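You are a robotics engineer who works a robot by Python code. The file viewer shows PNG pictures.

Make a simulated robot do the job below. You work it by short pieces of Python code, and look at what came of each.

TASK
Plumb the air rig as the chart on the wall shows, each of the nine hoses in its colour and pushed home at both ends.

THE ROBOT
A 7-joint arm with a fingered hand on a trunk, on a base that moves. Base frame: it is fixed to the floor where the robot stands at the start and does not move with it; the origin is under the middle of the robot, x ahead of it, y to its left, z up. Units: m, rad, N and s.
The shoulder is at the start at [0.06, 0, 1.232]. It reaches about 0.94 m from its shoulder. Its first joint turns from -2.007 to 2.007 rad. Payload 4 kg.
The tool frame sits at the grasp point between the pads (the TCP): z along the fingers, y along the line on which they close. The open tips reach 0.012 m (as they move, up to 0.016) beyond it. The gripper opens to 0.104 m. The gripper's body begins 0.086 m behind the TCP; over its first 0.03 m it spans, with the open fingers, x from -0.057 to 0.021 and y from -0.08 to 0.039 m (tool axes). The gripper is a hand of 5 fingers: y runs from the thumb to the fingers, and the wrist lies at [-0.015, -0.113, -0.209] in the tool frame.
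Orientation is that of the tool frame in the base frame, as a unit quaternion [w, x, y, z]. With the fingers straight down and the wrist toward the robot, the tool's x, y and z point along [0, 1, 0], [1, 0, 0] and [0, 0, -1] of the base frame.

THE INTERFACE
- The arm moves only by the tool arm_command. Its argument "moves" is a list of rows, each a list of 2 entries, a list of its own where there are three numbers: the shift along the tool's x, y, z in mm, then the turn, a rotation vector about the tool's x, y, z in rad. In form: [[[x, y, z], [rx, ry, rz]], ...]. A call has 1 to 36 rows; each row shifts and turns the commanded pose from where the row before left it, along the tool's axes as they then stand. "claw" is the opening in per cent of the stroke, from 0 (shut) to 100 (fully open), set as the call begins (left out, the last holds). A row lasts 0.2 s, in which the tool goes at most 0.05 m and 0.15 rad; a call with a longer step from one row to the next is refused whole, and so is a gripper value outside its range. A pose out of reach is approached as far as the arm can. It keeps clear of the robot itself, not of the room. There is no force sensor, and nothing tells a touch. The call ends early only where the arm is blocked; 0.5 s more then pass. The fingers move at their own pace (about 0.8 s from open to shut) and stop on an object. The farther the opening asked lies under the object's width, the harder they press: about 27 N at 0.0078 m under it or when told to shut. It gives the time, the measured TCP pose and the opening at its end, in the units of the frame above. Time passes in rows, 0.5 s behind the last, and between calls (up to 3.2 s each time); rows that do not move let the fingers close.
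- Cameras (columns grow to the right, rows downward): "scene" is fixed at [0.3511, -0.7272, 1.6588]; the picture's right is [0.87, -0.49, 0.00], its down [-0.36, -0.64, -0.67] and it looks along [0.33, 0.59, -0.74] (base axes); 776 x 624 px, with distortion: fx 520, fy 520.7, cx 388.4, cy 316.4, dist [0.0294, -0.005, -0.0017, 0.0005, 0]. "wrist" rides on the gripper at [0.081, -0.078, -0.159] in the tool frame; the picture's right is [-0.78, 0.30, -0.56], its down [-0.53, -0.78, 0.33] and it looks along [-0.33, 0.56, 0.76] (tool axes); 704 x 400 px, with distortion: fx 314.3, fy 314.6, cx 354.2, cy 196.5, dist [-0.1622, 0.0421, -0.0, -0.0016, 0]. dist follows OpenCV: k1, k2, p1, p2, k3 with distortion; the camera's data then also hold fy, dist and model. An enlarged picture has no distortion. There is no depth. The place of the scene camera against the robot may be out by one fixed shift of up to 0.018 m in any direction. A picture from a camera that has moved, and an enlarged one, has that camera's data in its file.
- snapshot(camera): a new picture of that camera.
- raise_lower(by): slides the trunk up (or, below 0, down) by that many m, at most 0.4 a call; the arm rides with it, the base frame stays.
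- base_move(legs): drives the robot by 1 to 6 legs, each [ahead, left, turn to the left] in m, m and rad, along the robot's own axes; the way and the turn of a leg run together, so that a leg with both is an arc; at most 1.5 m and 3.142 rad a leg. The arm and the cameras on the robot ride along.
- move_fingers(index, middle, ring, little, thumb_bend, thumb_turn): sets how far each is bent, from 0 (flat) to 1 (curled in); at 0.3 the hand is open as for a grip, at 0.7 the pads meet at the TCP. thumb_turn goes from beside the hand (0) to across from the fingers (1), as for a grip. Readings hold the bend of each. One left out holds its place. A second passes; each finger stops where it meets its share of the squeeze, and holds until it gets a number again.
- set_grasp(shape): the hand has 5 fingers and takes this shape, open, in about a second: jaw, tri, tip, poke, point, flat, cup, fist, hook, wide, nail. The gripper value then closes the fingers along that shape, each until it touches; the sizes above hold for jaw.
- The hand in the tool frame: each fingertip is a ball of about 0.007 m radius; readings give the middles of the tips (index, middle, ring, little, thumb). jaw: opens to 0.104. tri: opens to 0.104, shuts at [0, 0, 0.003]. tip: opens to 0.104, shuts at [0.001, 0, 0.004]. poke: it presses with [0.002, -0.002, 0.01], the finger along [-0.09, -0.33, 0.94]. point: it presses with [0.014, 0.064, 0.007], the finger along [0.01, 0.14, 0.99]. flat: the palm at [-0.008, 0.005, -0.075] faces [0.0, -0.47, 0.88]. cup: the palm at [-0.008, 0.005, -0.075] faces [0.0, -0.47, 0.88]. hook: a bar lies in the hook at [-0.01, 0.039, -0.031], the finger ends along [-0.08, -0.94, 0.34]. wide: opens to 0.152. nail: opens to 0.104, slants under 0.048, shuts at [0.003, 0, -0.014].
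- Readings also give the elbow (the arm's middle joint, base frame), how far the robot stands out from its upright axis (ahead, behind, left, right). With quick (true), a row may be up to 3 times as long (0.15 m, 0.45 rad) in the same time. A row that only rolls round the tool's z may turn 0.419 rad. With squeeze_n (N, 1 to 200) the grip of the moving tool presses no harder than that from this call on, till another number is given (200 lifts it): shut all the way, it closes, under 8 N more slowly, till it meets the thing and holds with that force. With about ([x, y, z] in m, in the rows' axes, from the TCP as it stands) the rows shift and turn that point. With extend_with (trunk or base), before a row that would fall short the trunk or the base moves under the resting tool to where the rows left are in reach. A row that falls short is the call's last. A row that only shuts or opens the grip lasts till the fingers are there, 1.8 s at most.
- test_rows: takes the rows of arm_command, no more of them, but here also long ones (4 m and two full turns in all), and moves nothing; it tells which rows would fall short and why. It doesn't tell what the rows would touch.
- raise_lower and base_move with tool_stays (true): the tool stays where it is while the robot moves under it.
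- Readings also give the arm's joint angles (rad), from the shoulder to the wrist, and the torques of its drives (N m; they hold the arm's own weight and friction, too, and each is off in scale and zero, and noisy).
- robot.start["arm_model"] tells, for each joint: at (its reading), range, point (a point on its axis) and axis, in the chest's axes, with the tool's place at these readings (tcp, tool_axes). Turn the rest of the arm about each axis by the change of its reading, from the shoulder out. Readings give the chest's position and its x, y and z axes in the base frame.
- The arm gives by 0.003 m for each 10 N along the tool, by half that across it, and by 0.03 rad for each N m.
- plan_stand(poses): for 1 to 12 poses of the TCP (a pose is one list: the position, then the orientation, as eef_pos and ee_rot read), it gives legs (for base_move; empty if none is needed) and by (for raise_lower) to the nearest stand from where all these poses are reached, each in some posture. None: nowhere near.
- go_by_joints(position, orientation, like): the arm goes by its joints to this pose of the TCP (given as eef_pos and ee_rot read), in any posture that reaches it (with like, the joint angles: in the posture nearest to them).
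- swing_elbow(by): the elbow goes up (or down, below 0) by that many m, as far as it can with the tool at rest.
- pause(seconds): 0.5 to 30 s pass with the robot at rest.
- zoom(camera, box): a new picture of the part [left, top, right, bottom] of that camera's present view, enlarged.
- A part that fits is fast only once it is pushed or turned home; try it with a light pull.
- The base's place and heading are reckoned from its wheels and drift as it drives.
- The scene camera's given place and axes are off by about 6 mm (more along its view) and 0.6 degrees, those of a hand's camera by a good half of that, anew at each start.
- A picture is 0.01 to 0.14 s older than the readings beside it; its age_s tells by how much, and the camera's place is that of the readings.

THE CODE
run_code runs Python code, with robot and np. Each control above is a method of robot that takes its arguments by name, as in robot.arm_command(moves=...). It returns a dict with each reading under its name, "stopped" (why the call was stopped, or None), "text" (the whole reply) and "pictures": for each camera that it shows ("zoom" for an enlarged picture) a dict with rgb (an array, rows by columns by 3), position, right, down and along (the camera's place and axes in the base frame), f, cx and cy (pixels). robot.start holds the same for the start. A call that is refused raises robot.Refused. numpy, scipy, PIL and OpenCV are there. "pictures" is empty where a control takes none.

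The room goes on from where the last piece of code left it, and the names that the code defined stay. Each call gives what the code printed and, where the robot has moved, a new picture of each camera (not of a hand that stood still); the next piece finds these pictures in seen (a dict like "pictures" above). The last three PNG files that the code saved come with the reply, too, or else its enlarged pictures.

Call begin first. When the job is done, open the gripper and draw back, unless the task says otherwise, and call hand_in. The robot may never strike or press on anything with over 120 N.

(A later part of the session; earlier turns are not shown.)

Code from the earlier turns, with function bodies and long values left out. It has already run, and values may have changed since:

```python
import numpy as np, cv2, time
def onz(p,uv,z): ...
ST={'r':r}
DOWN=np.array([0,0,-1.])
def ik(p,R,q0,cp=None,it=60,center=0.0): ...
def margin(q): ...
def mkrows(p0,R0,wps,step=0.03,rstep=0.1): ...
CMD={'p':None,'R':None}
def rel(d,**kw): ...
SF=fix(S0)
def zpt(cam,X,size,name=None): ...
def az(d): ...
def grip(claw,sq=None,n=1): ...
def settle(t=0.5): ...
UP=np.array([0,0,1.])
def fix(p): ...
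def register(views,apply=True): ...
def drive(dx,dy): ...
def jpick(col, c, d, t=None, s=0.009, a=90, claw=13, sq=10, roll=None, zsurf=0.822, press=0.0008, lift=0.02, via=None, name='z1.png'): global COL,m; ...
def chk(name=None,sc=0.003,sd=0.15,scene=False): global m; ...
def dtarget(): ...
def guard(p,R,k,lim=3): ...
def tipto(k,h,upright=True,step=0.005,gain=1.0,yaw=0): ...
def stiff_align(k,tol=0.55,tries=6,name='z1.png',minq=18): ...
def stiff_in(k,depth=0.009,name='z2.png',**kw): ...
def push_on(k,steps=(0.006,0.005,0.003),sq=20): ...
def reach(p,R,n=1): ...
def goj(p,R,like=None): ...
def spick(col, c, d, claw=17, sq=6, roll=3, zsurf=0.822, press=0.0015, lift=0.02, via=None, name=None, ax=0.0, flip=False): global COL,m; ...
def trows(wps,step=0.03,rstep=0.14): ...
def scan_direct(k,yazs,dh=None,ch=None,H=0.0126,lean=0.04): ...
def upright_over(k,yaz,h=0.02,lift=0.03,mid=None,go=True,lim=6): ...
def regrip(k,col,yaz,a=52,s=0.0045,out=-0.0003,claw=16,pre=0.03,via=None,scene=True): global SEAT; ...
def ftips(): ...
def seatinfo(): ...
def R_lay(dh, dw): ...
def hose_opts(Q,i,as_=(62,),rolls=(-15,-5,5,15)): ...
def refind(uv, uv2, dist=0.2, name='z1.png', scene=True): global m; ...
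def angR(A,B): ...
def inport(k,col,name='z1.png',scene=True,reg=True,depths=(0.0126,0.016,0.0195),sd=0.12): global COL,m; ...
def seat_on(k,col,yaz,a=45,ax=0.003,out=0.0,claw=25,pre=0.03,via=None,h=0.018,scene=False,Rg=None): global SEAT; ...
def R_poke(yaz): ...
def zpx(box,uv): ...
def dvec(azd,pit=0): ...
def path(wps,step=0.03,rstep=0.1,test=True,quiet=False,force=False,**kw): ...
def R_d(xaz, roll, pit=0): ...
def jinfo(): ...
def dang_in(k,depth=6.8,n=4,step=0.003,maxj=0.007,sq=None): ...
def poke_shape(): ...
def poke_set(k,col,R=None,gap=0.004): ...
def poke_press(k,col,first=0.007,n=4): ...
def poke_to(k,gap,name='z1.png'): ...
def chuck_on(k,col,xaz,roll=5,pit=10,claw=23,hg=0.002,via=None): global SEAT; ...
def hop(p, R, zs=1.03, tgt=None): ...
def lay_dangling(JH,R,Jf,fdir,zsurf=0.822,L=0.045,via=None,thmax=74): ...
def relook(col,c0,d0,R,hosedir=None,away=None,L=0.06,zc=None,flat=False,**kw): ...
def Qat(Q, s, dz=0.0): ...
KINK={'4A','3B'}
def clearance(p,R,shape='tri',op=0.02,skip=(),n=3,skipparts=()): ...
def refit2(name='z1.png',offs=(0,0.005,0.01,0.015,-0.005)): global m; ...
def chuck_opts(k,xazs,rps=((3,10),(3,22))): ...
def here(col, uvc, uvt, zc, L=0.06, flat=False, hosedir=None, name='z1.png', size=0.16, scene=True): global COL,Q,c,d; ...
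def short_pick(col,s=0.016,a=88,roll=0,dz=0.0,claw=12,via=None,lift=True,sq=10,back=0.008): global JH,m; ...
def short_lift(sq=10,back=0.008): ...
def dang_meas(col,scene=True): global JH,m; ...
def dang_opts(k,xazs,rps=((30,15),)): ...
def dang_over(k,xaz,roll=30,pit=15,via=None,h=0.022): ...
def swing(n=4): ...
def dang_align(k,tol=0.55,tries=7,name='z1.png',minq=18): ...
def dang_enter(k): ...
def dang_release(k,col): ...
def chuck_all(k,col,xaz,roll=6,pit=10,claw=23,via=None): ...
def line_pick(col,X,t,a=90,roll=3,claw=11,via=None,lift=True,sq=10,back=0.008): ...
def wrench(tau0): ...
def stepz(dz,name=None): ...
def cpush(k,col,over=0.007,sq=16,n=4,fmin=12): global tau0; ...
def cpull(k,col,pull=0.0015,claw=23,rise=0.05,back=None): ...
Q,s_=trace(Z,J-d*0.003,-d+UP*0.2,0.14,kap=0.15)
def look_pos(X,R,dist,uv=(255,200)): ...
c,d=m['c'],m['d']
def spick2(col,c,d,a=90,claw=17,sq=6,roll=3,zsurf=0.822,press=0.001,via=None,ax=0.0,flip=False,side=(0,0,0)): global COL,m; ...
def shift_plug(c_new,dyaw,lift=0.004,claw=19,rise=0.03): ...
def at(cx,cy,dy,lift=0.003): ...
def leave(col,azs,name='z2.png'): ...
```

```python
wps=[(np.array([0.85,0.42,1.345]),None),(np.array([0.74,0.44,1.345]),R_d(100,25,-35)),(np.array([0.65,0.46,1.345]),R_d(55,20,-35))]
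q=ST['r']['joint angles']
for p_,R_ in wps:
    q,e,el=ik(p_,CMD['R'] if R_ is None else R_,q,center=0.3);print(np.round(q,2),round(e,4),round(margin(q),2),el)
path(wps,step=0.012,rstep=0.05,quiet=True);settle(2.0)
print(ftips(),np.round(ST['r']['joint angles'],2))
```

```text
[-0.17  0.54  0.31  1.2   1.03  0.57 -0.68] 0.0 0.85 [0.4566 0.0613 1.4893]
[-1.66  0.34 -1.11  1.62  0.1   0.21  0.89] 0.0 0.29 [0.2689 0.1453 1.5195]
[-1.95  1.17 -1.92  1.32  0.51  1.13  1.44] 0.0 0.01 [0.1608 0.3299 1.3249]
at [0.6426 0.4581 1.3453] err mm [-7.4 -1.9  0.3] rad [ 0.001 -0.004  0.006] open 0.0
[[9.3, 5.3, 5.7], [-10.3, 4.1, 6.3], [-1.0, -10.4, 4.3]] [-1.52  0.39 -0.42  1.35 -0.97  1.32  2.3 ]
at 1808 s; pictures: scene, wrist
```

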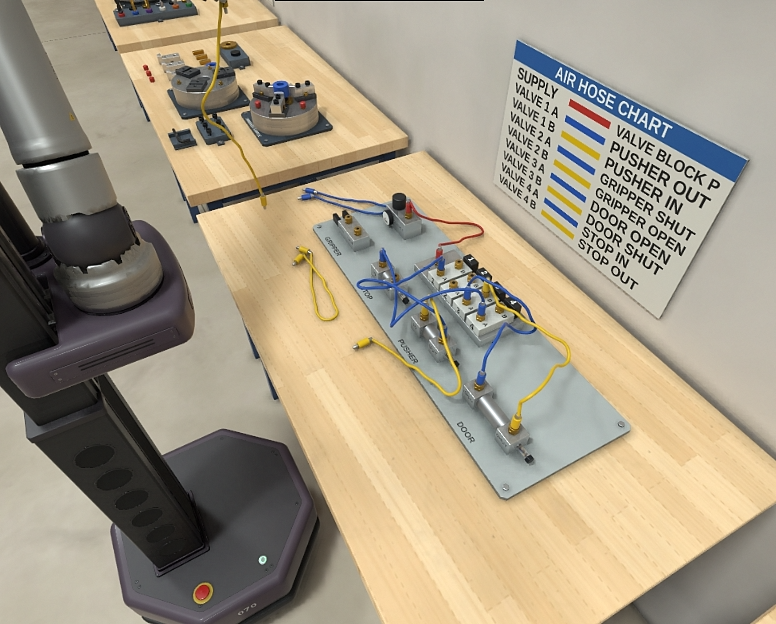

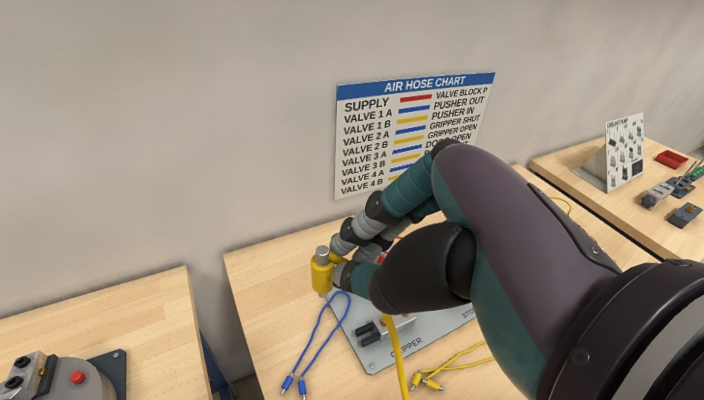

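```python
JH=np.array([0.020,-0.005,0.007])
wps=[(np.array([0.65,0.45,1.285]),R_d(55,20,-33)),(np.array([0.68,0.39,1.18]),R_d(50,22,-20)),(np.array([0.74,0.31,1.06]),R_d(42,26,0)),(np.array([0.775,0.255,1.0]),R_d(38,28,12))]
rows,_,_=mkrows(CMD['p'],CMD['R'],wps,0.03,0.1);print(robot.test_rows(moves=rows)['text'].split('\n')[0])
path(wps[:2],step=0.015,rstep=0.06,quiet=True);settle(1.0)
print(ftips(),np.round(ST['r']['joint angles'],2))
```

```text
every row is in reach
at [0.6759 0.3869 1.1778] err mm [-4.1 -3.1 -2.2] rad [-0.002 -0.003  0.001] open 0.0
[[9.3, 5.3, 5.7], [-10.3, 4.1, 6.3], [-1.0, -10.4, 4.3]] [-1.42  0.55 -0.43  1.59 -0.93  1.21  2.38]
at 1816 s; pictures: scene, wrist
```

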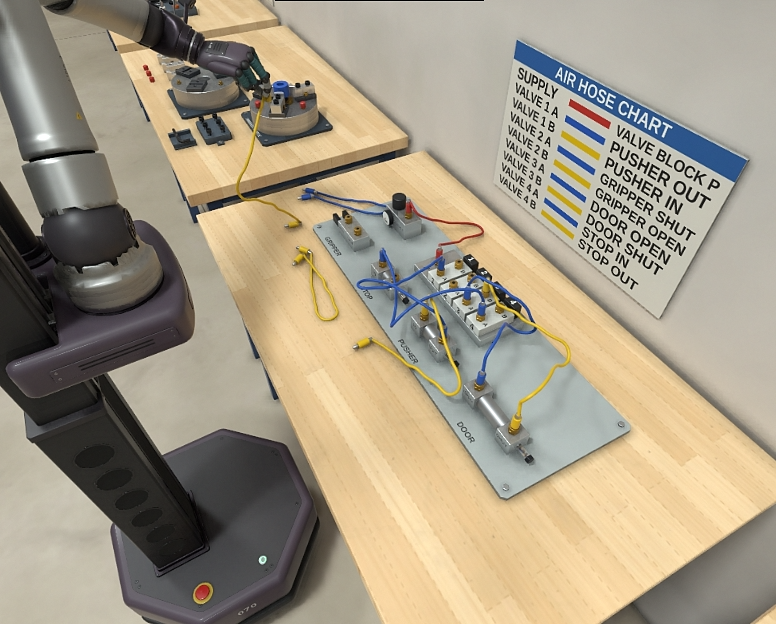

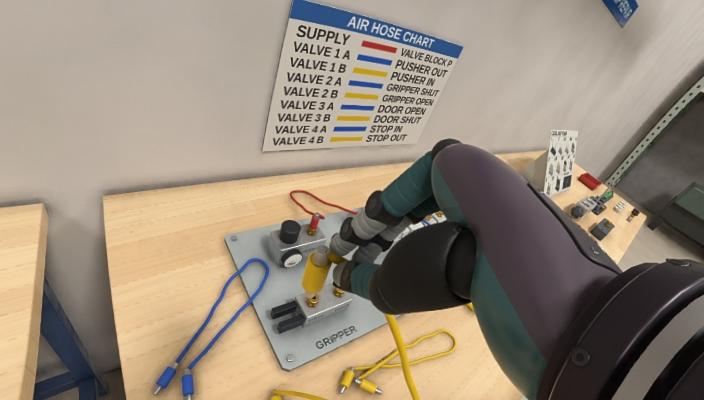

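```python
path([(np.array([0.70,0.31,1.05]),R_d(42,26,0)),(np.array([0.765,0.255,1.0]),R_d(38,28,12))],step=0.015,rstep=0.06,quiet=True);settle(1.0)
print(ftips(),np.round(ST['r']['joint angles'],2))
zpt('scene',np.array([0.68,0.33,0.88]),0.4,'z2.png')
```

```text
at [0.7605 0.2529 0.9992] err mm [-4.5 -2.1 -0.8] rad [-0.002  0.002  0.008] open 0.0
[[9.3, 5.3, 5.7], [-10.3, 4.1, 6.3], [-1.0, -10.4, 4.3]] [-1.05  1.02 -0.38  1.39 -0.83  1.25  2.04]
at 1823 s; pictures: scene, wrist, z2.png
```

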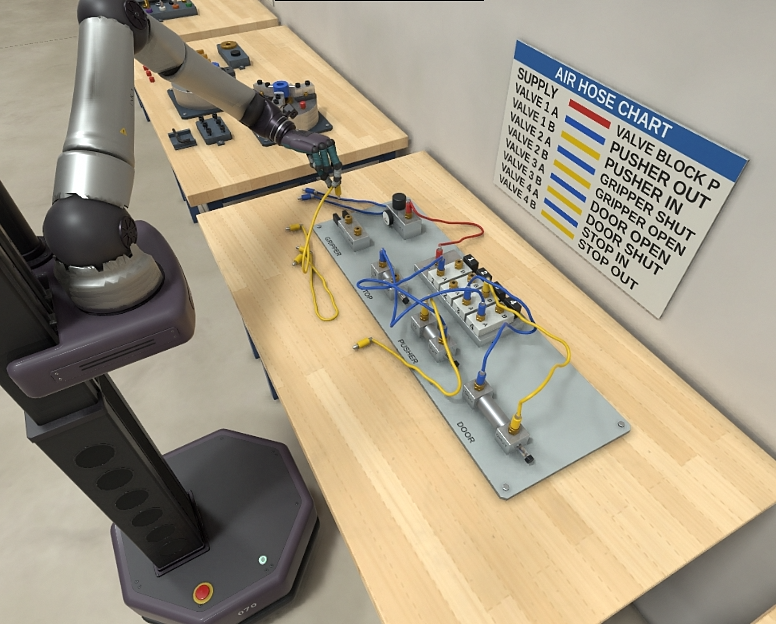

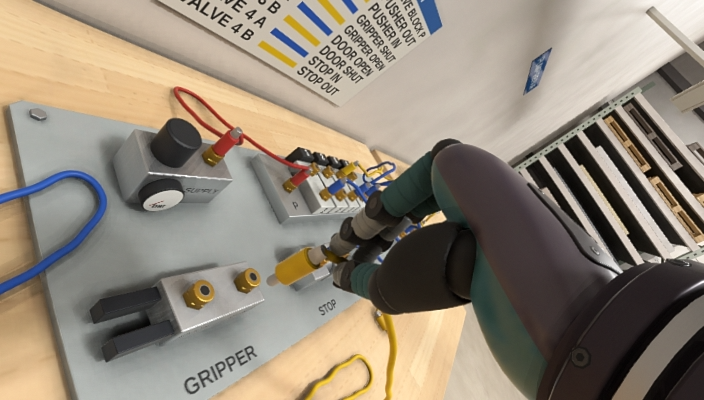

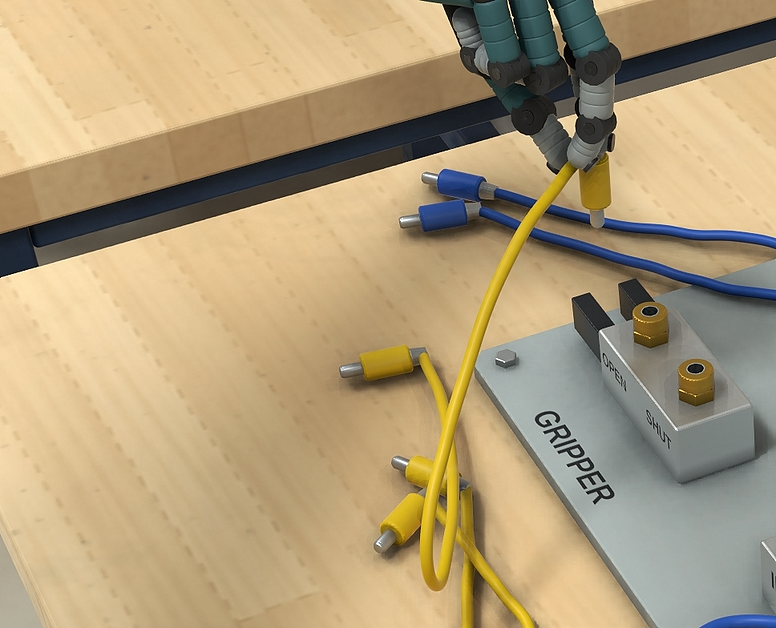

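```python
COL='y'
dang_over('GO',42,28,12)
ok=dang_align('GO');print(ok)
```

```text
clear [(89.9, 'ttip', 'GO', 1.0), (65.1, 'ttip', 'GO', 1.0)]
at [0.7792 0.2471 0.9624] err mm [-4.1 -2.5 -0.1] rad [-0.004 -0.001 -0.001] open 0.0
  t=1830.7 inl [51, 88] reg 4.9 [ 0.8  0.4 -0.5] hand [ 21.5 -13.5  23.7] TIP [-5.1 -4.  23. ] tilt [ 0.1 -0.4] open 0.0
   junction in hand [17.1 -3.8  5.4] [[9.3, 5.3, 5.7], [-10.3, 4.1, 6.3], [-1.0, -10.4, 4.3]]
at [0.7853 0.2506 0.9438] err mm [-3.1 -3.2  0.3] rad [-0.004 -0.001  0.001] open 0.0
  t=1838.1 inl [52, 102] reg 4.3 [-0.6  0.1 -0.6] hand [ 21.9 -13.8  22.8] TIP [ 1.1 -0.7  3.8] tilt [-0.   0.2] open 0.0
at [0.7841 0.2515 0.9404] err mm [-3.2 -3.  -1.2] rad [-0.004 -0.001  0.001] open 0.0
  t=1843.1 inl [55, 100] reg 4.1 [ 1.4  0.5 -0.3] hand [ 21.3 -13.2  24.5] TIP [-0.8  0.1  1.3] tilt [0. 0.] open 0.0
at [0.7841 0.2515 0.9406] err mm [-3.8 -2.9 -1.7] rad [-0.004 -0.001  0.001] open 0.0
  t=1847.4 inl [55, 97] reg 4.0 [ 1.4  0.5 -0.3] hand [ 21.3 -13.2  24.5] TIP [-0.8  0.1  1.3] tilt [0.1 0.1] open 0.0
at [0.7847 0.2517 0.9416] err mm [-3.8 -2.7 -1.4] rad [-0.001 -0.002  0.002] open 0.0
  t=1852.2 inl [55, 93] reg 4.2 [ 0.   0.3 -0.8] hand [ 21.5 -13.4  24. ] TIP [ 0.3 -0.9  1.9] tilt [-0.1  0.3] open 0.0
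at [0.7841 0.2511 0.9415] err mm [-4.2 -3.9 -1.6] rad [-0.004 -0.001  0.001] open 0.0
  t=1856.9 inl [51, 105] reg 4.2 [ 0.6  0.4 -0.5] hand [ 21.9 -13.8  22.7] TIP [-0.1 -0.3  1.9] tilt [ 0.2 -0.3] open 0.0
True
at 1857 s; pictures: scene, wrist, z1.png
```

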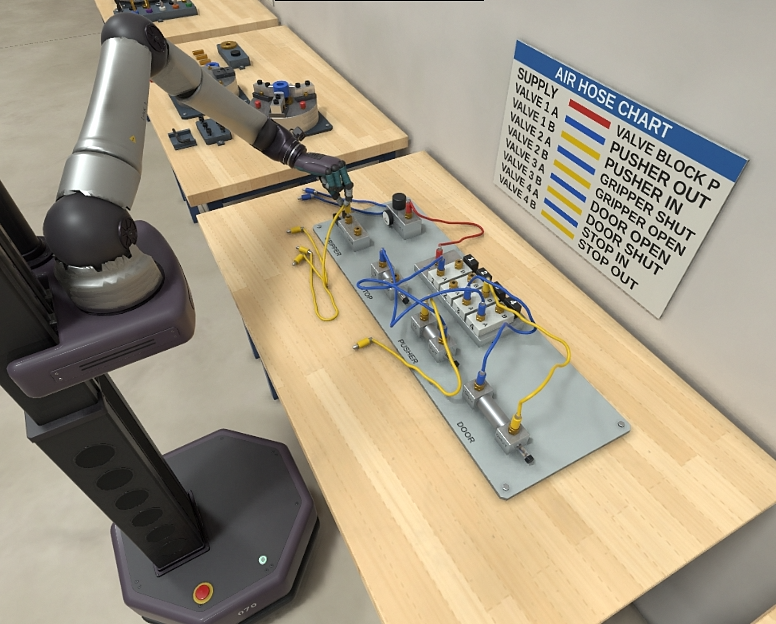

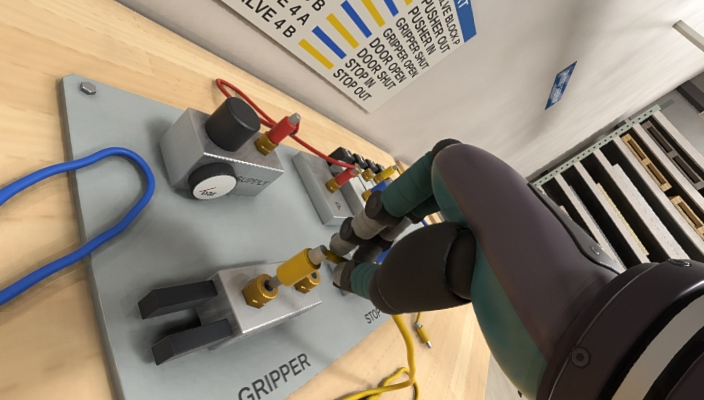

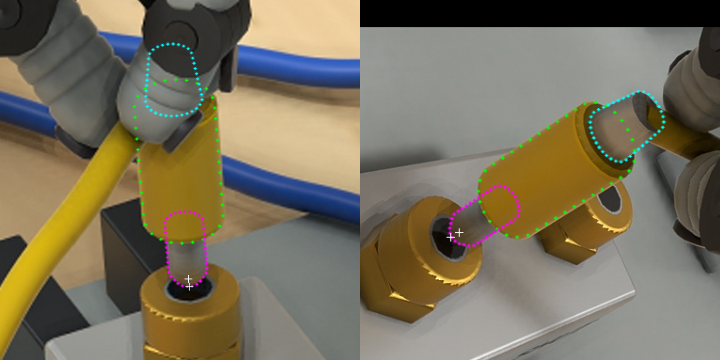

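```python
ok=dang_enter('GO');print(ok)
```

```text
t=1858.5 inl [46, 81] reg 4.2 [0.7 0.2 0.1] hand [ 20.9 -13.3  23.7] TIP [ 0.2  0.  -2.5] tilt [-1.4 -0.1] open 0.0
   junction in hand [16.8 -3.2  5.5] [[9.3, 5.3, 5.7], [-10.3, 4.1, 6.3], [-1.0, -10.4, 4.3]]
  t=1859.7 inl [33, 86] reg 3.8 [-0.4 -0.  -0.3] hand [ 21.3 -12.6  21.5] TIP [ 0.2 -0.6 -4.3] tilt [-0.  -0.5] open 0.0
   junction in hand [17.  -2.9  3.2] [[9.3, 5.3, 5.7], [-10.3, 4.1, 6.3], [-1.0, -10.4, 4.3]]
at [0.784  0.2511 0.932 ] err mm [-3.3 -3.5  1.3] rad [-0.001 -0.002 -0.   ] open 0.0
  t=1861.0 inl [40, 75] reg 3.6 [0.8 0.1 0.4] hand [ 20.6 -12.3  20.6] TIP [ 0.1 -0.3 -4.5] tilt [ 2.  -2.5] open 0.0
   junction in hand [16.3 -3.6  1.8] [[9.3, 4.3, 5.6], [-10.3, 2.4, 5.4], [-1.0, -10.4, 4.3]]
at [0.7837 0.2514 0.9283] err mm [-5.  -1.4  0.6] rad [-0.001 -0.002 -0.   ] open 0.0
  t=1862.5 inl [40, 87] reg 3.2 [0.8 0.1 0.2] hand [ 21.1 -12.5  19.2] TIP [ 0.3 -0.2 -6.6] tilt [ 3.1 -0.5] open 0.0
   junction in hand [16.  -3.6  0.6] [[9.3, 4.3, 5.6], [-10.7, 1.9, 4.5], [-0.8, -12.1, 4.7]]
at [0.7876 0.2489 0.9258] err mm [-3.3 -3.6  1.1] rad [-0.001 -0.004  0.002] open 0.0
  t=1863.9 inl [20, 53] reg 3.2 [ 0.6  0.4 -0.5] hand [ 21.3 -15.2  17.2] TIP [ 0.2  0.2 -8.4] tilt [-0.2 -2.2] open 0.0
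   junction in hand [17.5 -5.8 -1.4] [[9.3, 4.3, 5.6], [-10.7, 1.9, 4.5], [-0.8, -12.1, 4.7]]
True
at 1864 s; pictures: scene, wrist, z2.png, z3.png, z1.png
```

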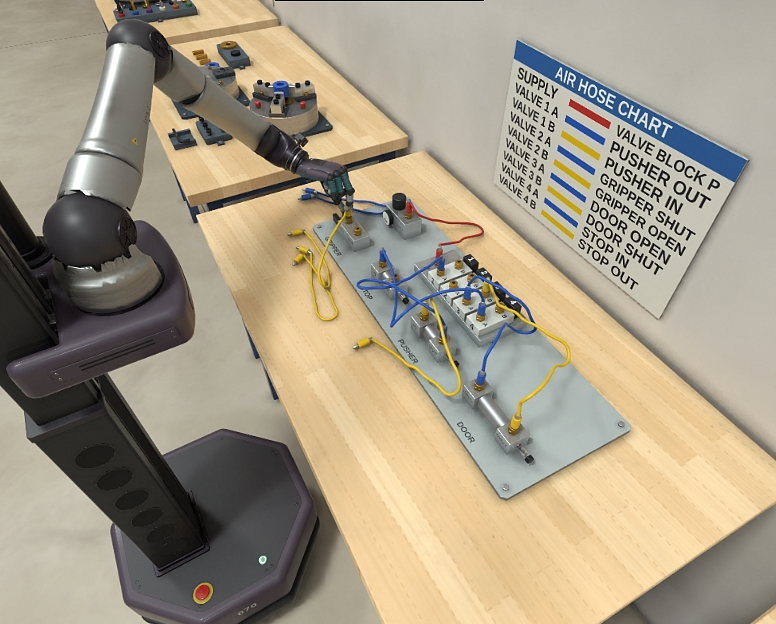

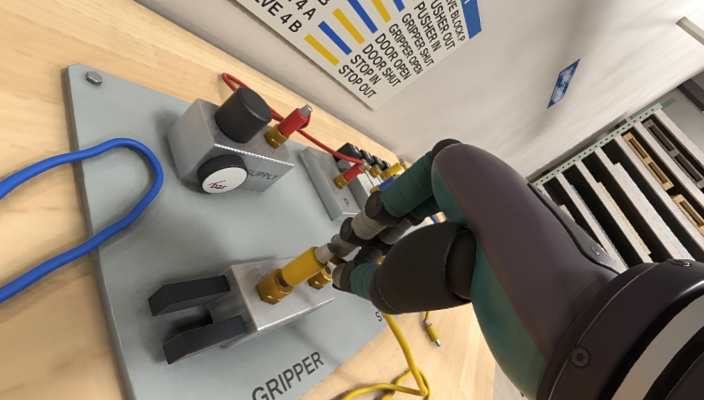

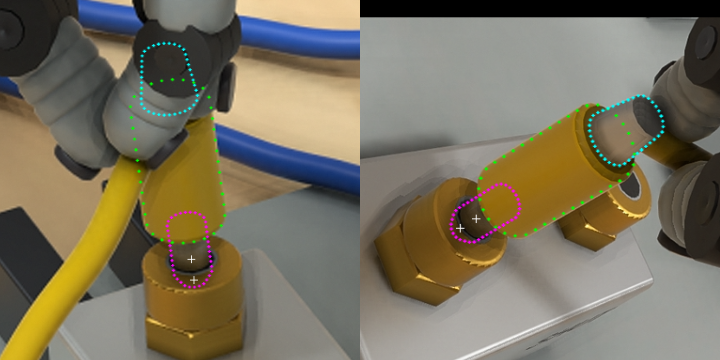

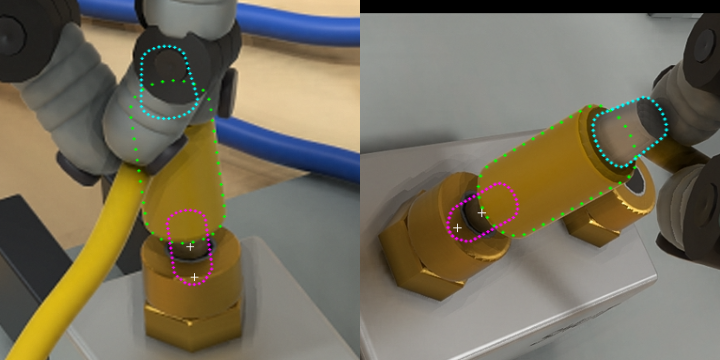

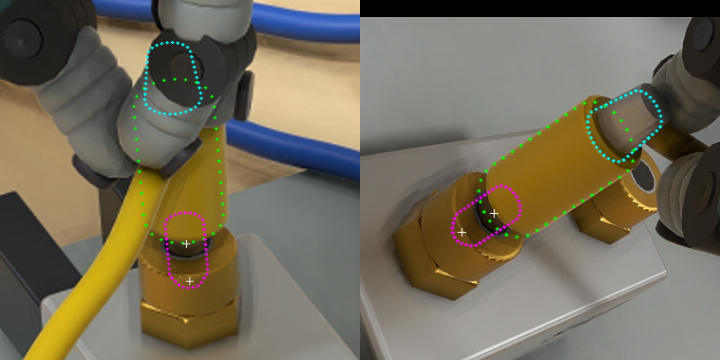

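```python
def drelease(k,col,azs=None):
    a0=az(-CMD['R'][:,0])
    rel([0,0,0.003],step=0.003,test=False,quiet=True);grip(16)
    bz=CMD['R'][:,2].copy()
    path([(CMD['p']-bz*0.018,None,0.006),(CMD['p']-bz*0.018+UP*0.03,None,0.012)],test=False,quiet=True);settle()
    inport(k,col,'z1.png',depths=(0.0185,),sd=0.2);KINK.add(k)
    return leave(col,azs or (a0-35,a0,a0+35))
xa=drelease('GO','y')
chuck_opts('GO',(25,40,55),rps=((6,10),))
```

```text
at [0.7867 0.2494 0.9273] err mm [-4.2 -3.1 -0.4] rad [-0.001 -0.002 -0.   ] open 0.0
at [0.7844 0.2565 0.972 ] err mm [-3.3 -4.5 -1.3] rad [-0.004 -0.001 -0.001] open 0.0184
  t=1867.9 inl [83, 87] reg 3.2 [ 0.4  0.1 -0. ] hand [ 26.8 -27.6  60.7] H 17.7 tilt [-1.5  0.3] open 0.0184
  hose leaves toward az -129 pitch -37 score 0.63 -> xaz 68
25 6 10 [(25.3, 'ttip', 'grip')] [(18.9, 'ttip', 'grip')] (2, 'mtip', 0.76)
40 6 10 [(25.3, 'ttip', 'grip')] [(18.9, 'ttip', 'grip')] (2, 'mtip', 0.98)
55 6 10 [(25.3, 'ttip', 'grip')] [(18.9, 'ttip', 'grip')] (4, 'mtip', 1.09)
at 1868 s; pictures: scene, wrist, z1.png, z2.png
```

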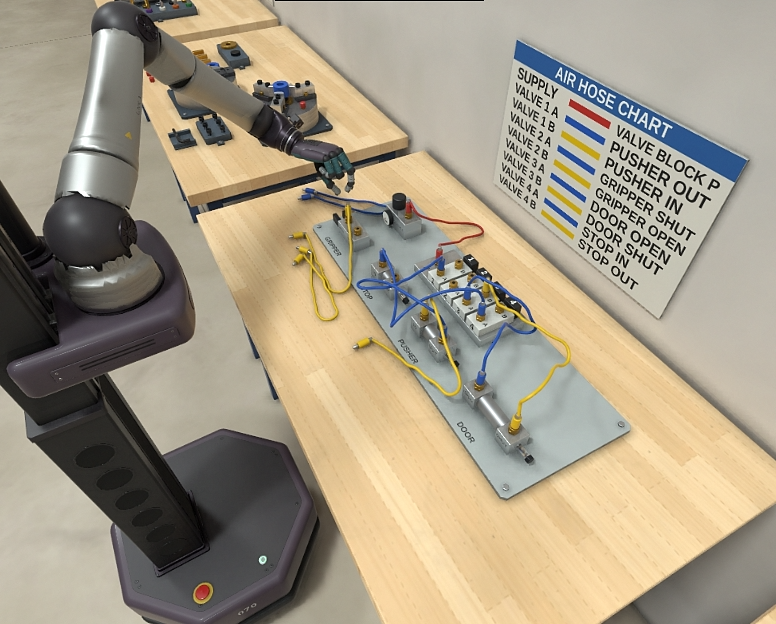

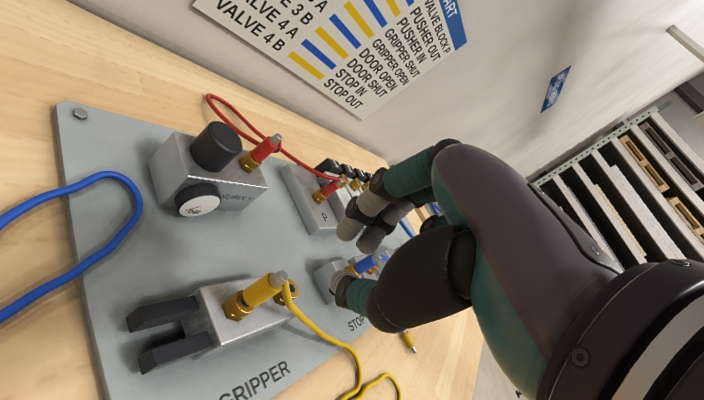

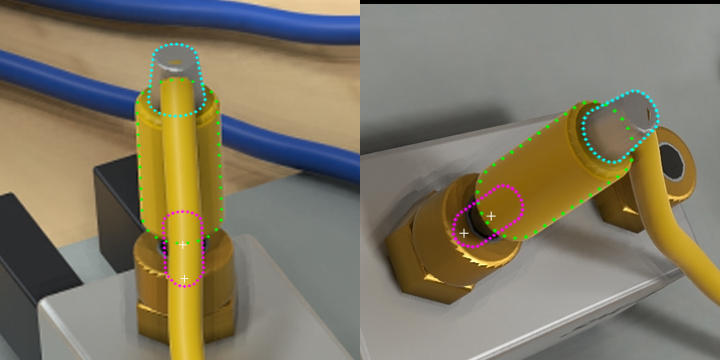

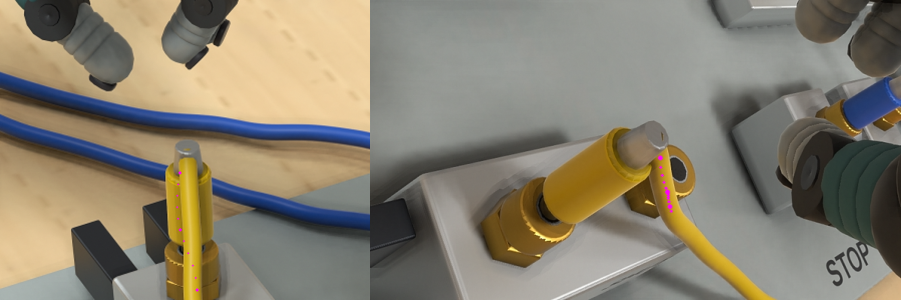

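```python
ok=chuck_all('GO','y',80,6,10)
```

```text
clear [(25.3, 'ttip', 'grip')] [(18.6, 'ttip', 'grip')]
at [0.7946 0.2641 0.9359] err mm [-2.3 -3.5 -1.9] rad [-0.008 -0.007  0.004] open 0.0244
  t=1871.5 inl [65, 83] reg 3.0 [ 1.2  1.4 -0.2] hand [ 3.  -1.2 36.7] H 17.6 tilt [-1.5  0.2] open 0.0244
   e [ -0.5  -2.4 -31.4]
at [0.7922 0.263  0.9044] err mm [-4.2 -2.2 -2. ] rad [-0.008 -0.007  0.004] open 0.0244
   e(kin) [ 0.9 -1.1  1.5]
   e(kin) [-2.3 -0.4 -1.1]
  t=1875.3 inl [85, 98] reg 3.1 [ 0.   0.6 -0.5] hand [0.9 0.6 6.6] H 17.9 tilt [-1.5  0.4] open 0.0244
   e [-1.5  1.1 -1.3]
  t=1876.4 inl [66, 89] reg 3.2 [ 0.3 -0.1  0.4] hand [-0.4  2.3  5.1] H 17.7 tilt [-1.5  0.4] open 0.0244
   e [-0.2 -0.1  0.5]
   [[8.6, 10.8, 4.3], [-9.5, 10.0, 3.4], [-0.3, -10.9, 1.3]] 0.009
at [0.7939 0.2634 0.898 ] err mm [-1.9 -1.9  3.5] rad [-0.005 -0.004  0.003] open 0.0087
  t=1880.0 inl [50, 72] reg 2.8 [1.2 0.9 0.2] hand [-0.   1.9  3.1] H 12.4 tilt [-0.2 -1.2] open 0.0087
    give [-1.9 -2.   3.5] F [ 1.4  0.6 -9.5] [[8.4, 10.8, 4.5], [-9.5, 10.0, 3.4], [0.0, -10.0, 2.0]]
at [0.7941 0.2633 0.8981] err mm [-1.6 -1.4  6.1] rad [-0.005 -0.004  0.001] open 0.0088
  t=1880.9 inl [42, 65] reg 2.7 [1.7 0.5 1. ] hand [-0.4  2.3  3.4] H 12.3 tilt [-0.   0.2] open 0.0088
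    give [-1.6 -1.4  6.1] F [  1.8  -0.6 -13.2] [[7.4, 9.2, 2.8], [-9.5, 10.0, 3.4], [0.0, -10.0, 2.0]]
pushed True
   pull: hand rose 1.5 mm, give 0.0 F [-1.6 -1.1 -1.8]
  t=1882.0 inl [47, 74] reg 2.7 [ 0.8  1.2 -0.4] hand [0.2 2.2 3.6] H 11.9 tilt [ 0.2 -0.2] open 0.0087
at [0.792  0.2631 0.8968] err mm [-3.7 -1.6  6.7] rad [-0.003 -0.005  0.006] open 0.0092
  t=1887.3 inl [75, 87] reg 3.2 [-0.   0.3 -0.3] hand [ 9.  -3.3 47.1] H 12.3 tilt [ 0.1 -0.3] open 0.0247
{'DO': 'b', 'DS': 'y', 'PI': 'y', 'PO': 'b', '4A': 'b', '3B': 'y', '3A': 'b', 'P': 'r', 'SUP': 'r', 'SI': 'b', '1A': 'b', 'GO': 'y'}
at 1887 s; pictures: scene, wrist, z2.png, z1.png, z3.png
```

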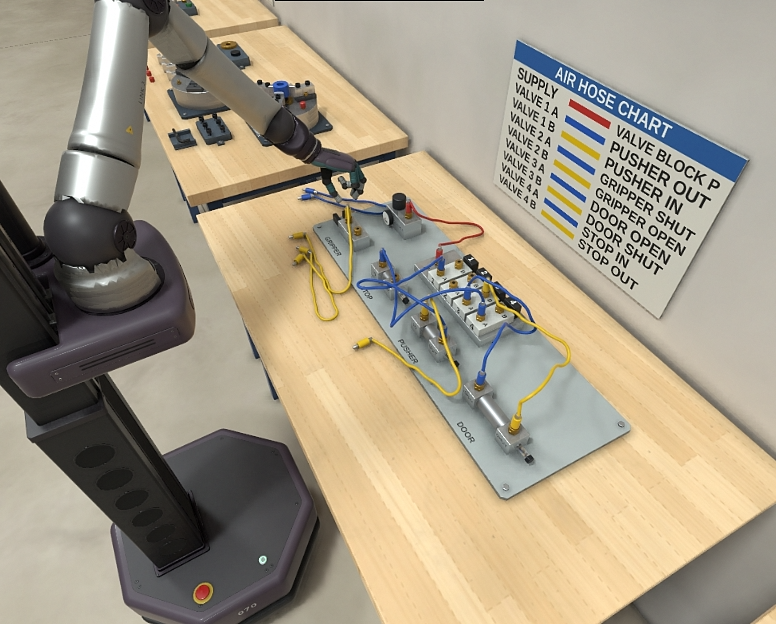

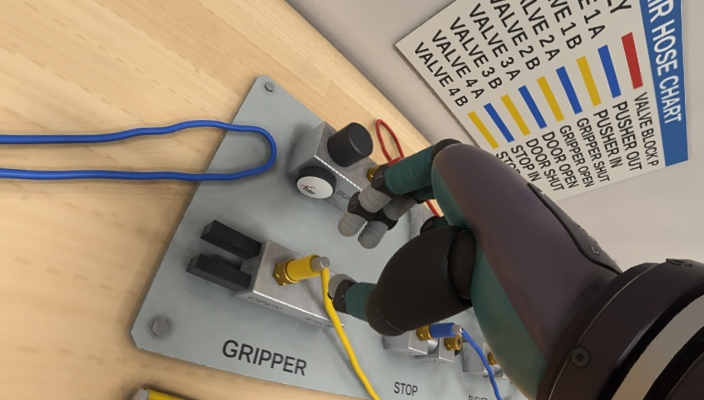

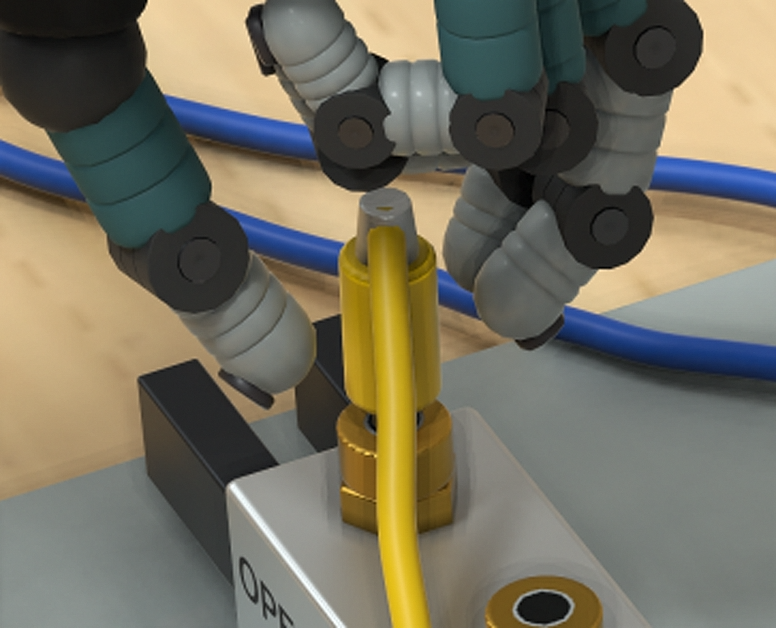

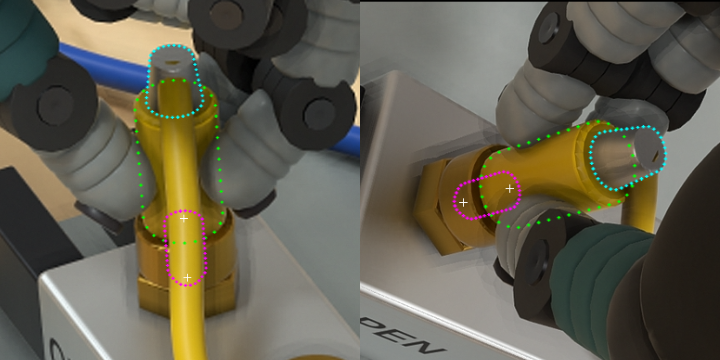

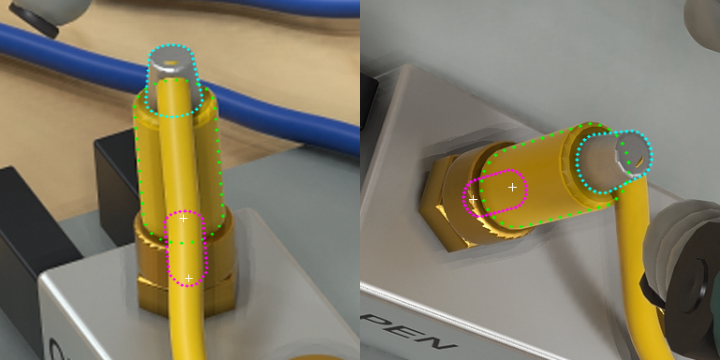

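```python
c0=onz(SF,(309,190.5),0.8288);t0=onz(SF,(303,188),0.8288);print(c0,t0,onz(SF,(304,197),0.8288))
path([(CMD['p']+UP*0.07,None)],quiet=True,claw=16)
zpt('scene',c0,0.2,'z1.png')
R1=R_d(150,0,0);p=look_pos(c0+[0.02,-0.015,0],R1,0.24);print(p)
path([(np.array([0.78,0.36,1.0]),R_d(120,3,5)),(p,R1)],quiet=True,rstep=0.14,step=0.04);settle()
print(np.round(ST['r']['joint angles'],2))
```

```text
[0.7846 0.496  0.8288] [0.7748 0.5161 0.8288] [0.7595 0.4736 0.8288]
[0.8433 0.4267 0.8877]
at [0.8389 0.4248 0.8884] err mm [-4.4 -1.9  0.7] rad [-0.005 -0.005  0.002] open 0.0161
[-0.09  1.39  0.92  1.09 -0.98  0.46 -0.12]
at 1891 s; pictures: scene, wrist, z1.png
```

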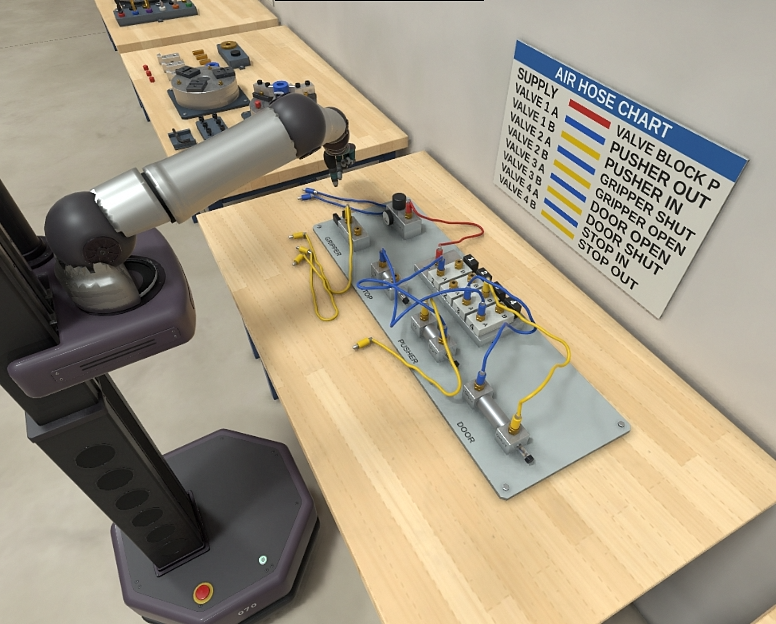

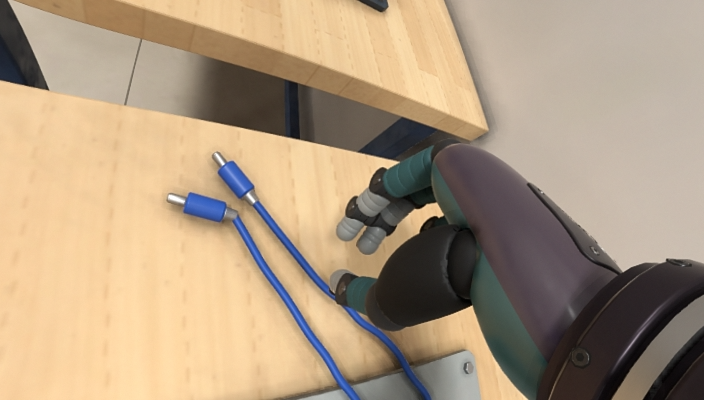

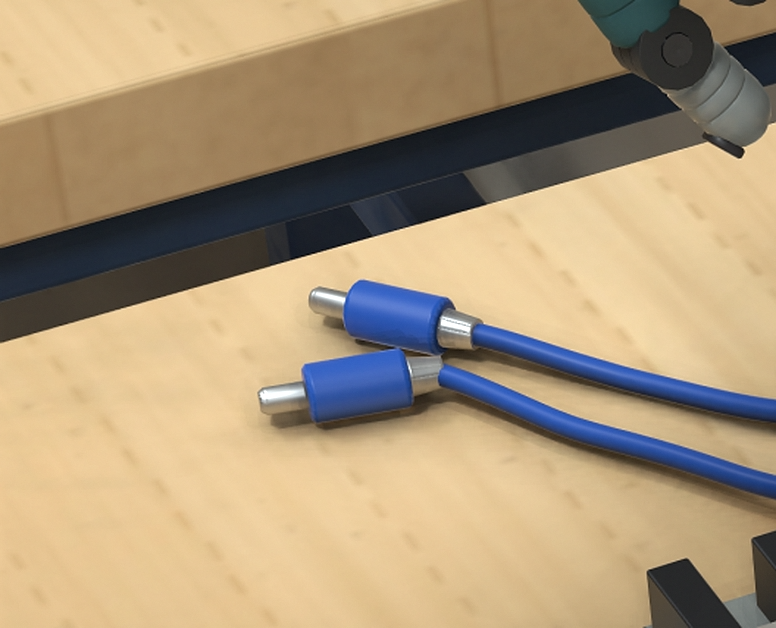

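```python
here('b',(205,207),(170,198),zc=0.8288,flat=True,L=0.05,hosedir=dvec(-60,0),name='z2.png');Qb=Q.copy();cb=c.copy()
here('b',(236,179),(216,154),zc=0.8288,flat=True,L=0.05,name='z1.png')
print(np.round(Q[:8],4));print(np.round(Qb[:8],4))
X=Qat(Q,0.017)[3];print('gap',np.min(np.linalg.norm((Qb-X)[:,:2],axis=1)))
```

```text
c [0.7648 0.4709 0.8286] az 166 pitch -0 inl [87, 108] hose az 119 z [6.7 6.7 6.3 5.7 5.2 5.  5. ] score [0.9 0.9 0.9 0.9 0.9 0.9 0.9]
c [0.7867 0.493  0.8286] az 130 pitch -0 inl [102, 102] hose az 130 z [6.8 6.4 5.4 4.4 3.6 3.2 2.9] score [0.9 0.9 0.9 0.9 0.9 0.9 0.9]
[[0.8025 0.4736 0.8288]
 [0.805  0.4706 0.8287]
 [0.8075 0.4675 0.8284]
 [0.8101 0.4644 0.828 ]
 [0.8126 0.4614 0.8274]
 [0.8152 0.4583 0.8269]
 [0.8178 0.4553 0.8264]
 [0.8204 0.4523 0.8259]]
[[0.7869 0.4619 0.8287]
 [0.7886 0.4586 0.8287]
 [0.7904 0.4553 0.8287]
 [0.7923 0.4518 0.8286]
 [0.7943 0.4484 0.8283]
 [0.7963 0.4449 0.8281]
 [0.7982 0.4414 0.8277]
 [0.8001 0.4379 0.8275]]
gap 0.022154161412912755
at 1891 s; pictures: z2.png, z1.png
```

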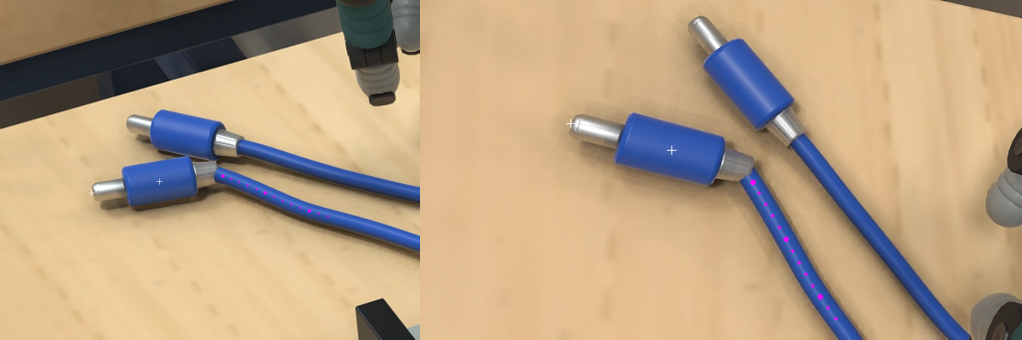

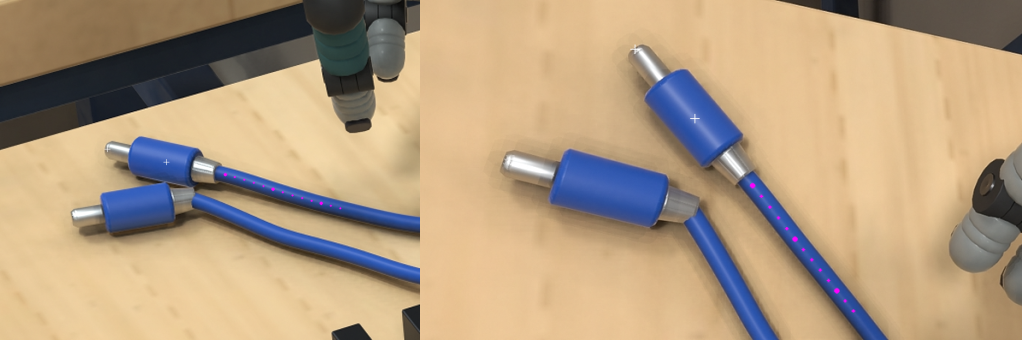

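```python
A=Q[:6];t=A[0]-A[-1];t[2]=0;t/=np.linalg.norm(t);X=Qat(Q,0.017)[3].copy();X[2]=0.8294;X=X+dvec(az(t)-90)*0.0025;print(X,az(t),np.linalg.norm((X-c)[:2]))
line_pick('b',X,t,a=90,roll=3,claw=11,lift=False)
```

```text
[0.8139 0.4637 0.8294] 129.59375238697245 0.04000830655906219
 clear [(39.3, 'itip', 'table', 1.0), (15.3, 'itip', 'table', 1.0), (-0.6, 'itip', 'table', 1.0)]
at [0.8078 0.4629 0.8484] err mm [-6.1 -1.2 -0.6] rad [-0.002 -0.004  0.004] open 0.0123
  t=1893.4 locate score 1.00 inl [105] shift [-0.2  0.3 -0.6] hand [38.8  4.3 20. ] a=90.0 dy=0.00
at [0.8125 0.4642 0.8333] err mm [-5.9 -2.4  0.4] rad [-0.002 -0.004  0.006] open 0.0122
  t=1894.9 locate score 1.00 inl [98] shift [-0.4  0.6 -1.2] hand [39.9 -1.7  3.9] a=90.7 dy=-0.00
   e [ 0.2 -0.3 -0.3]
   give [-5.8 -2.3  0.3] z 0.8331999999999998
at 1895 s; pictures: scene, wrist, z1.png
```

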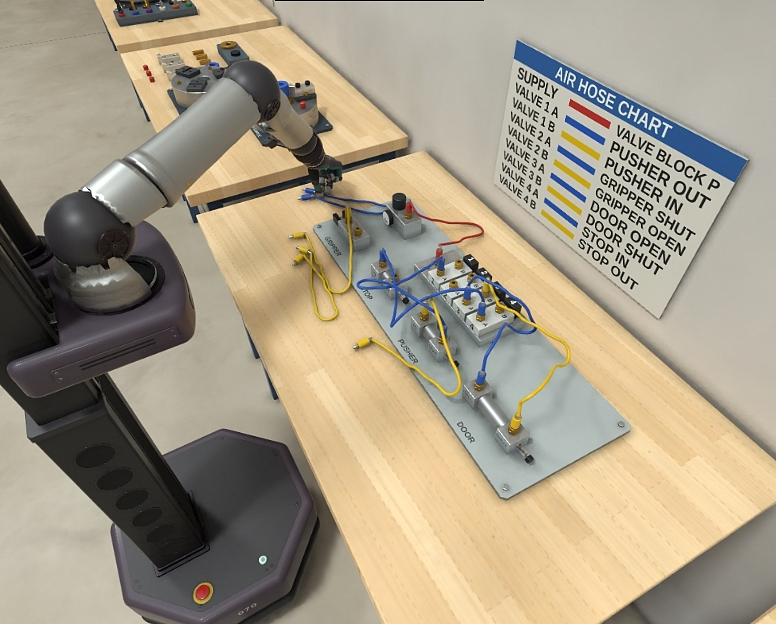

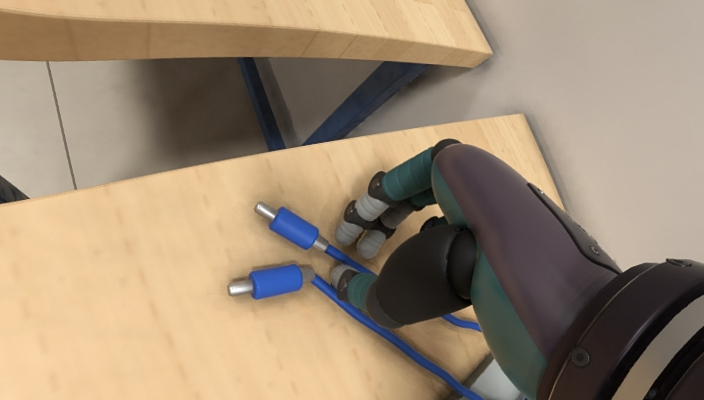

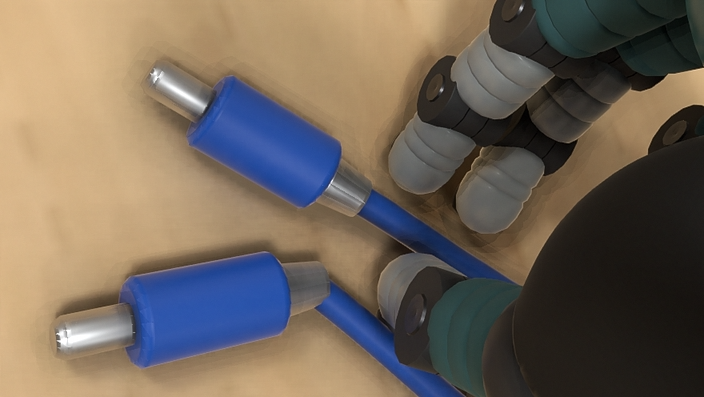

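```python
rel(CMD['R'][:,0]*0.001+DOWN*0.001,test=False,quiet=True)
short_lift(10,0.012)
dang_meas('b')
```

```text
at [0.8137 0.4661 0.8326] err mm [-4.1 -1.3  0.7] rad [-0.001 -0.006  0.001] open 0.0123
[[8.5, 2.6, 3.6], [-8.0, 4.2, 5.2], [-0.1, -13.3, 5.6]]
at [0.8212 0.4573 0.8915] err mm [-4.2 -0.8 -2.4] rad [-0.002 -0.004  0.001] open 0.0
[[9.7, 4.9, 4.9], [-8.7, 3.3, 5.0], [1.0, -10.9, 4.9]]
  t=1903.1 score 1.45 inl [106, 72] c [0.8084 0.4679 0.8642] az -44 pitch -84 | hand [18.1 -2.6 26.7] a=-5.7 dy=0.06
JH [20.  -3.8  6.9]
at 1904 s; pictures: scene, wrist, z2.png, z1.png
```

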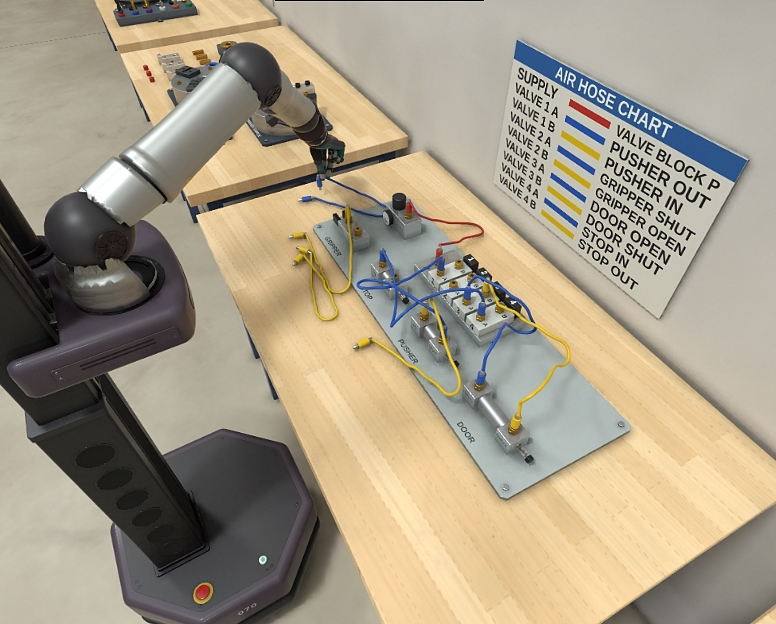

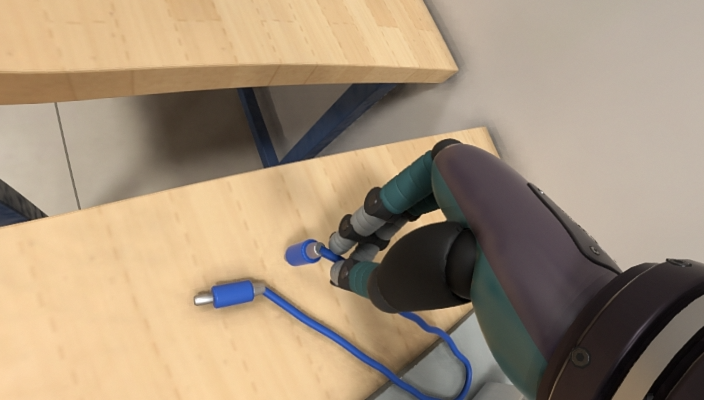

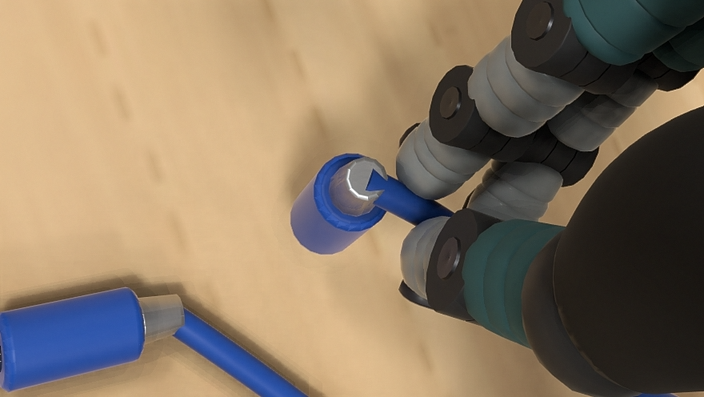

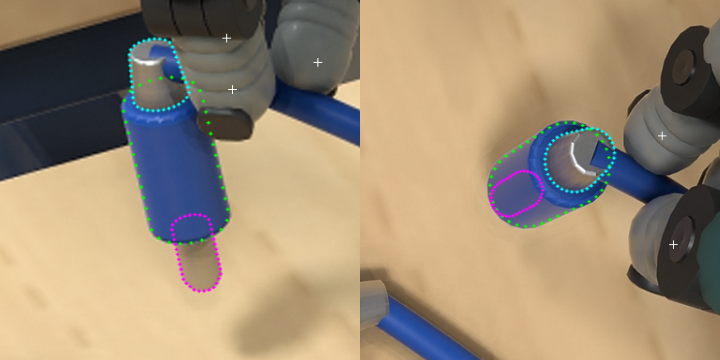

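```python
JH=np.array([0.020,-0.004,0.007])
dang_opts('GS',(20,35,50,70,90),rps=((28,12),))
wps=[(np.array([0.80,0.475,1.0]),R_d(130,8,-8)),(np.array([0.77,0.47,1.15]),R_d(120,18,-25)),(np.array([0.74,0.46,1.24]),R_d(95,20,-32)),(np.array([0.72,0.45,1.24]),R_d(50,20,-30))]
rows,_,_=mkrows(CMD['p'],CMD['R'],wps+[(np.array([0.72,0.33,1.10]),R_d(42,24,-10)),(np.array([0.77,0.2,1.0]),R_d(38,28,12))],0.04,0.14);print(len(rows),robot.test_rows(moves=rows[:36])['text'].split('\n')[0])
path(wps,step=0.016,rstep=0.06,quiet=True);settle(1.0)
print(ftips(),np.round(ST['r']['joint angles'],2))
```

```text
28 12 20 [(33.3, 'tdip', 'GOtop')] (25, 'mtip', 0.65) (4, 'itip', 0.65)
28 12 35 [(40.3, 'tdip', 'GOtop')] (22, 'mtip', 0.91) (0, 'mtip', 0.91)
28 12 50 [(44.6, 'ttip', 'grip')] (21, 'ttip', 0.81) (-1, 'mtip', 0.81)
28 12 70 [(44.6, 'ttip', 'grip')] (18, 'ttip', 0.48) (-3, 'ttip', 0.48)
28 12 90 [(44.6, 'ttip', 'grip')] (17, 'ttip', 0.55) (-5, 'ttip', 0.55)
27 every row is in reach
at [0.7164 0.447  1.2371] err mm [-3.6 -3.  -2.9] rad [-0.004  0.001  0.007] open 0.0
[[9.7, 4.9, 4.9], [-8.1, 3.2, 3.7], [0.8, -10.8, 4.1]] [-1.77  0.95 -1.31  1.33 -0.11  0.97  1.9 ]
at 1917 s; pictures: scene, wrist
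```

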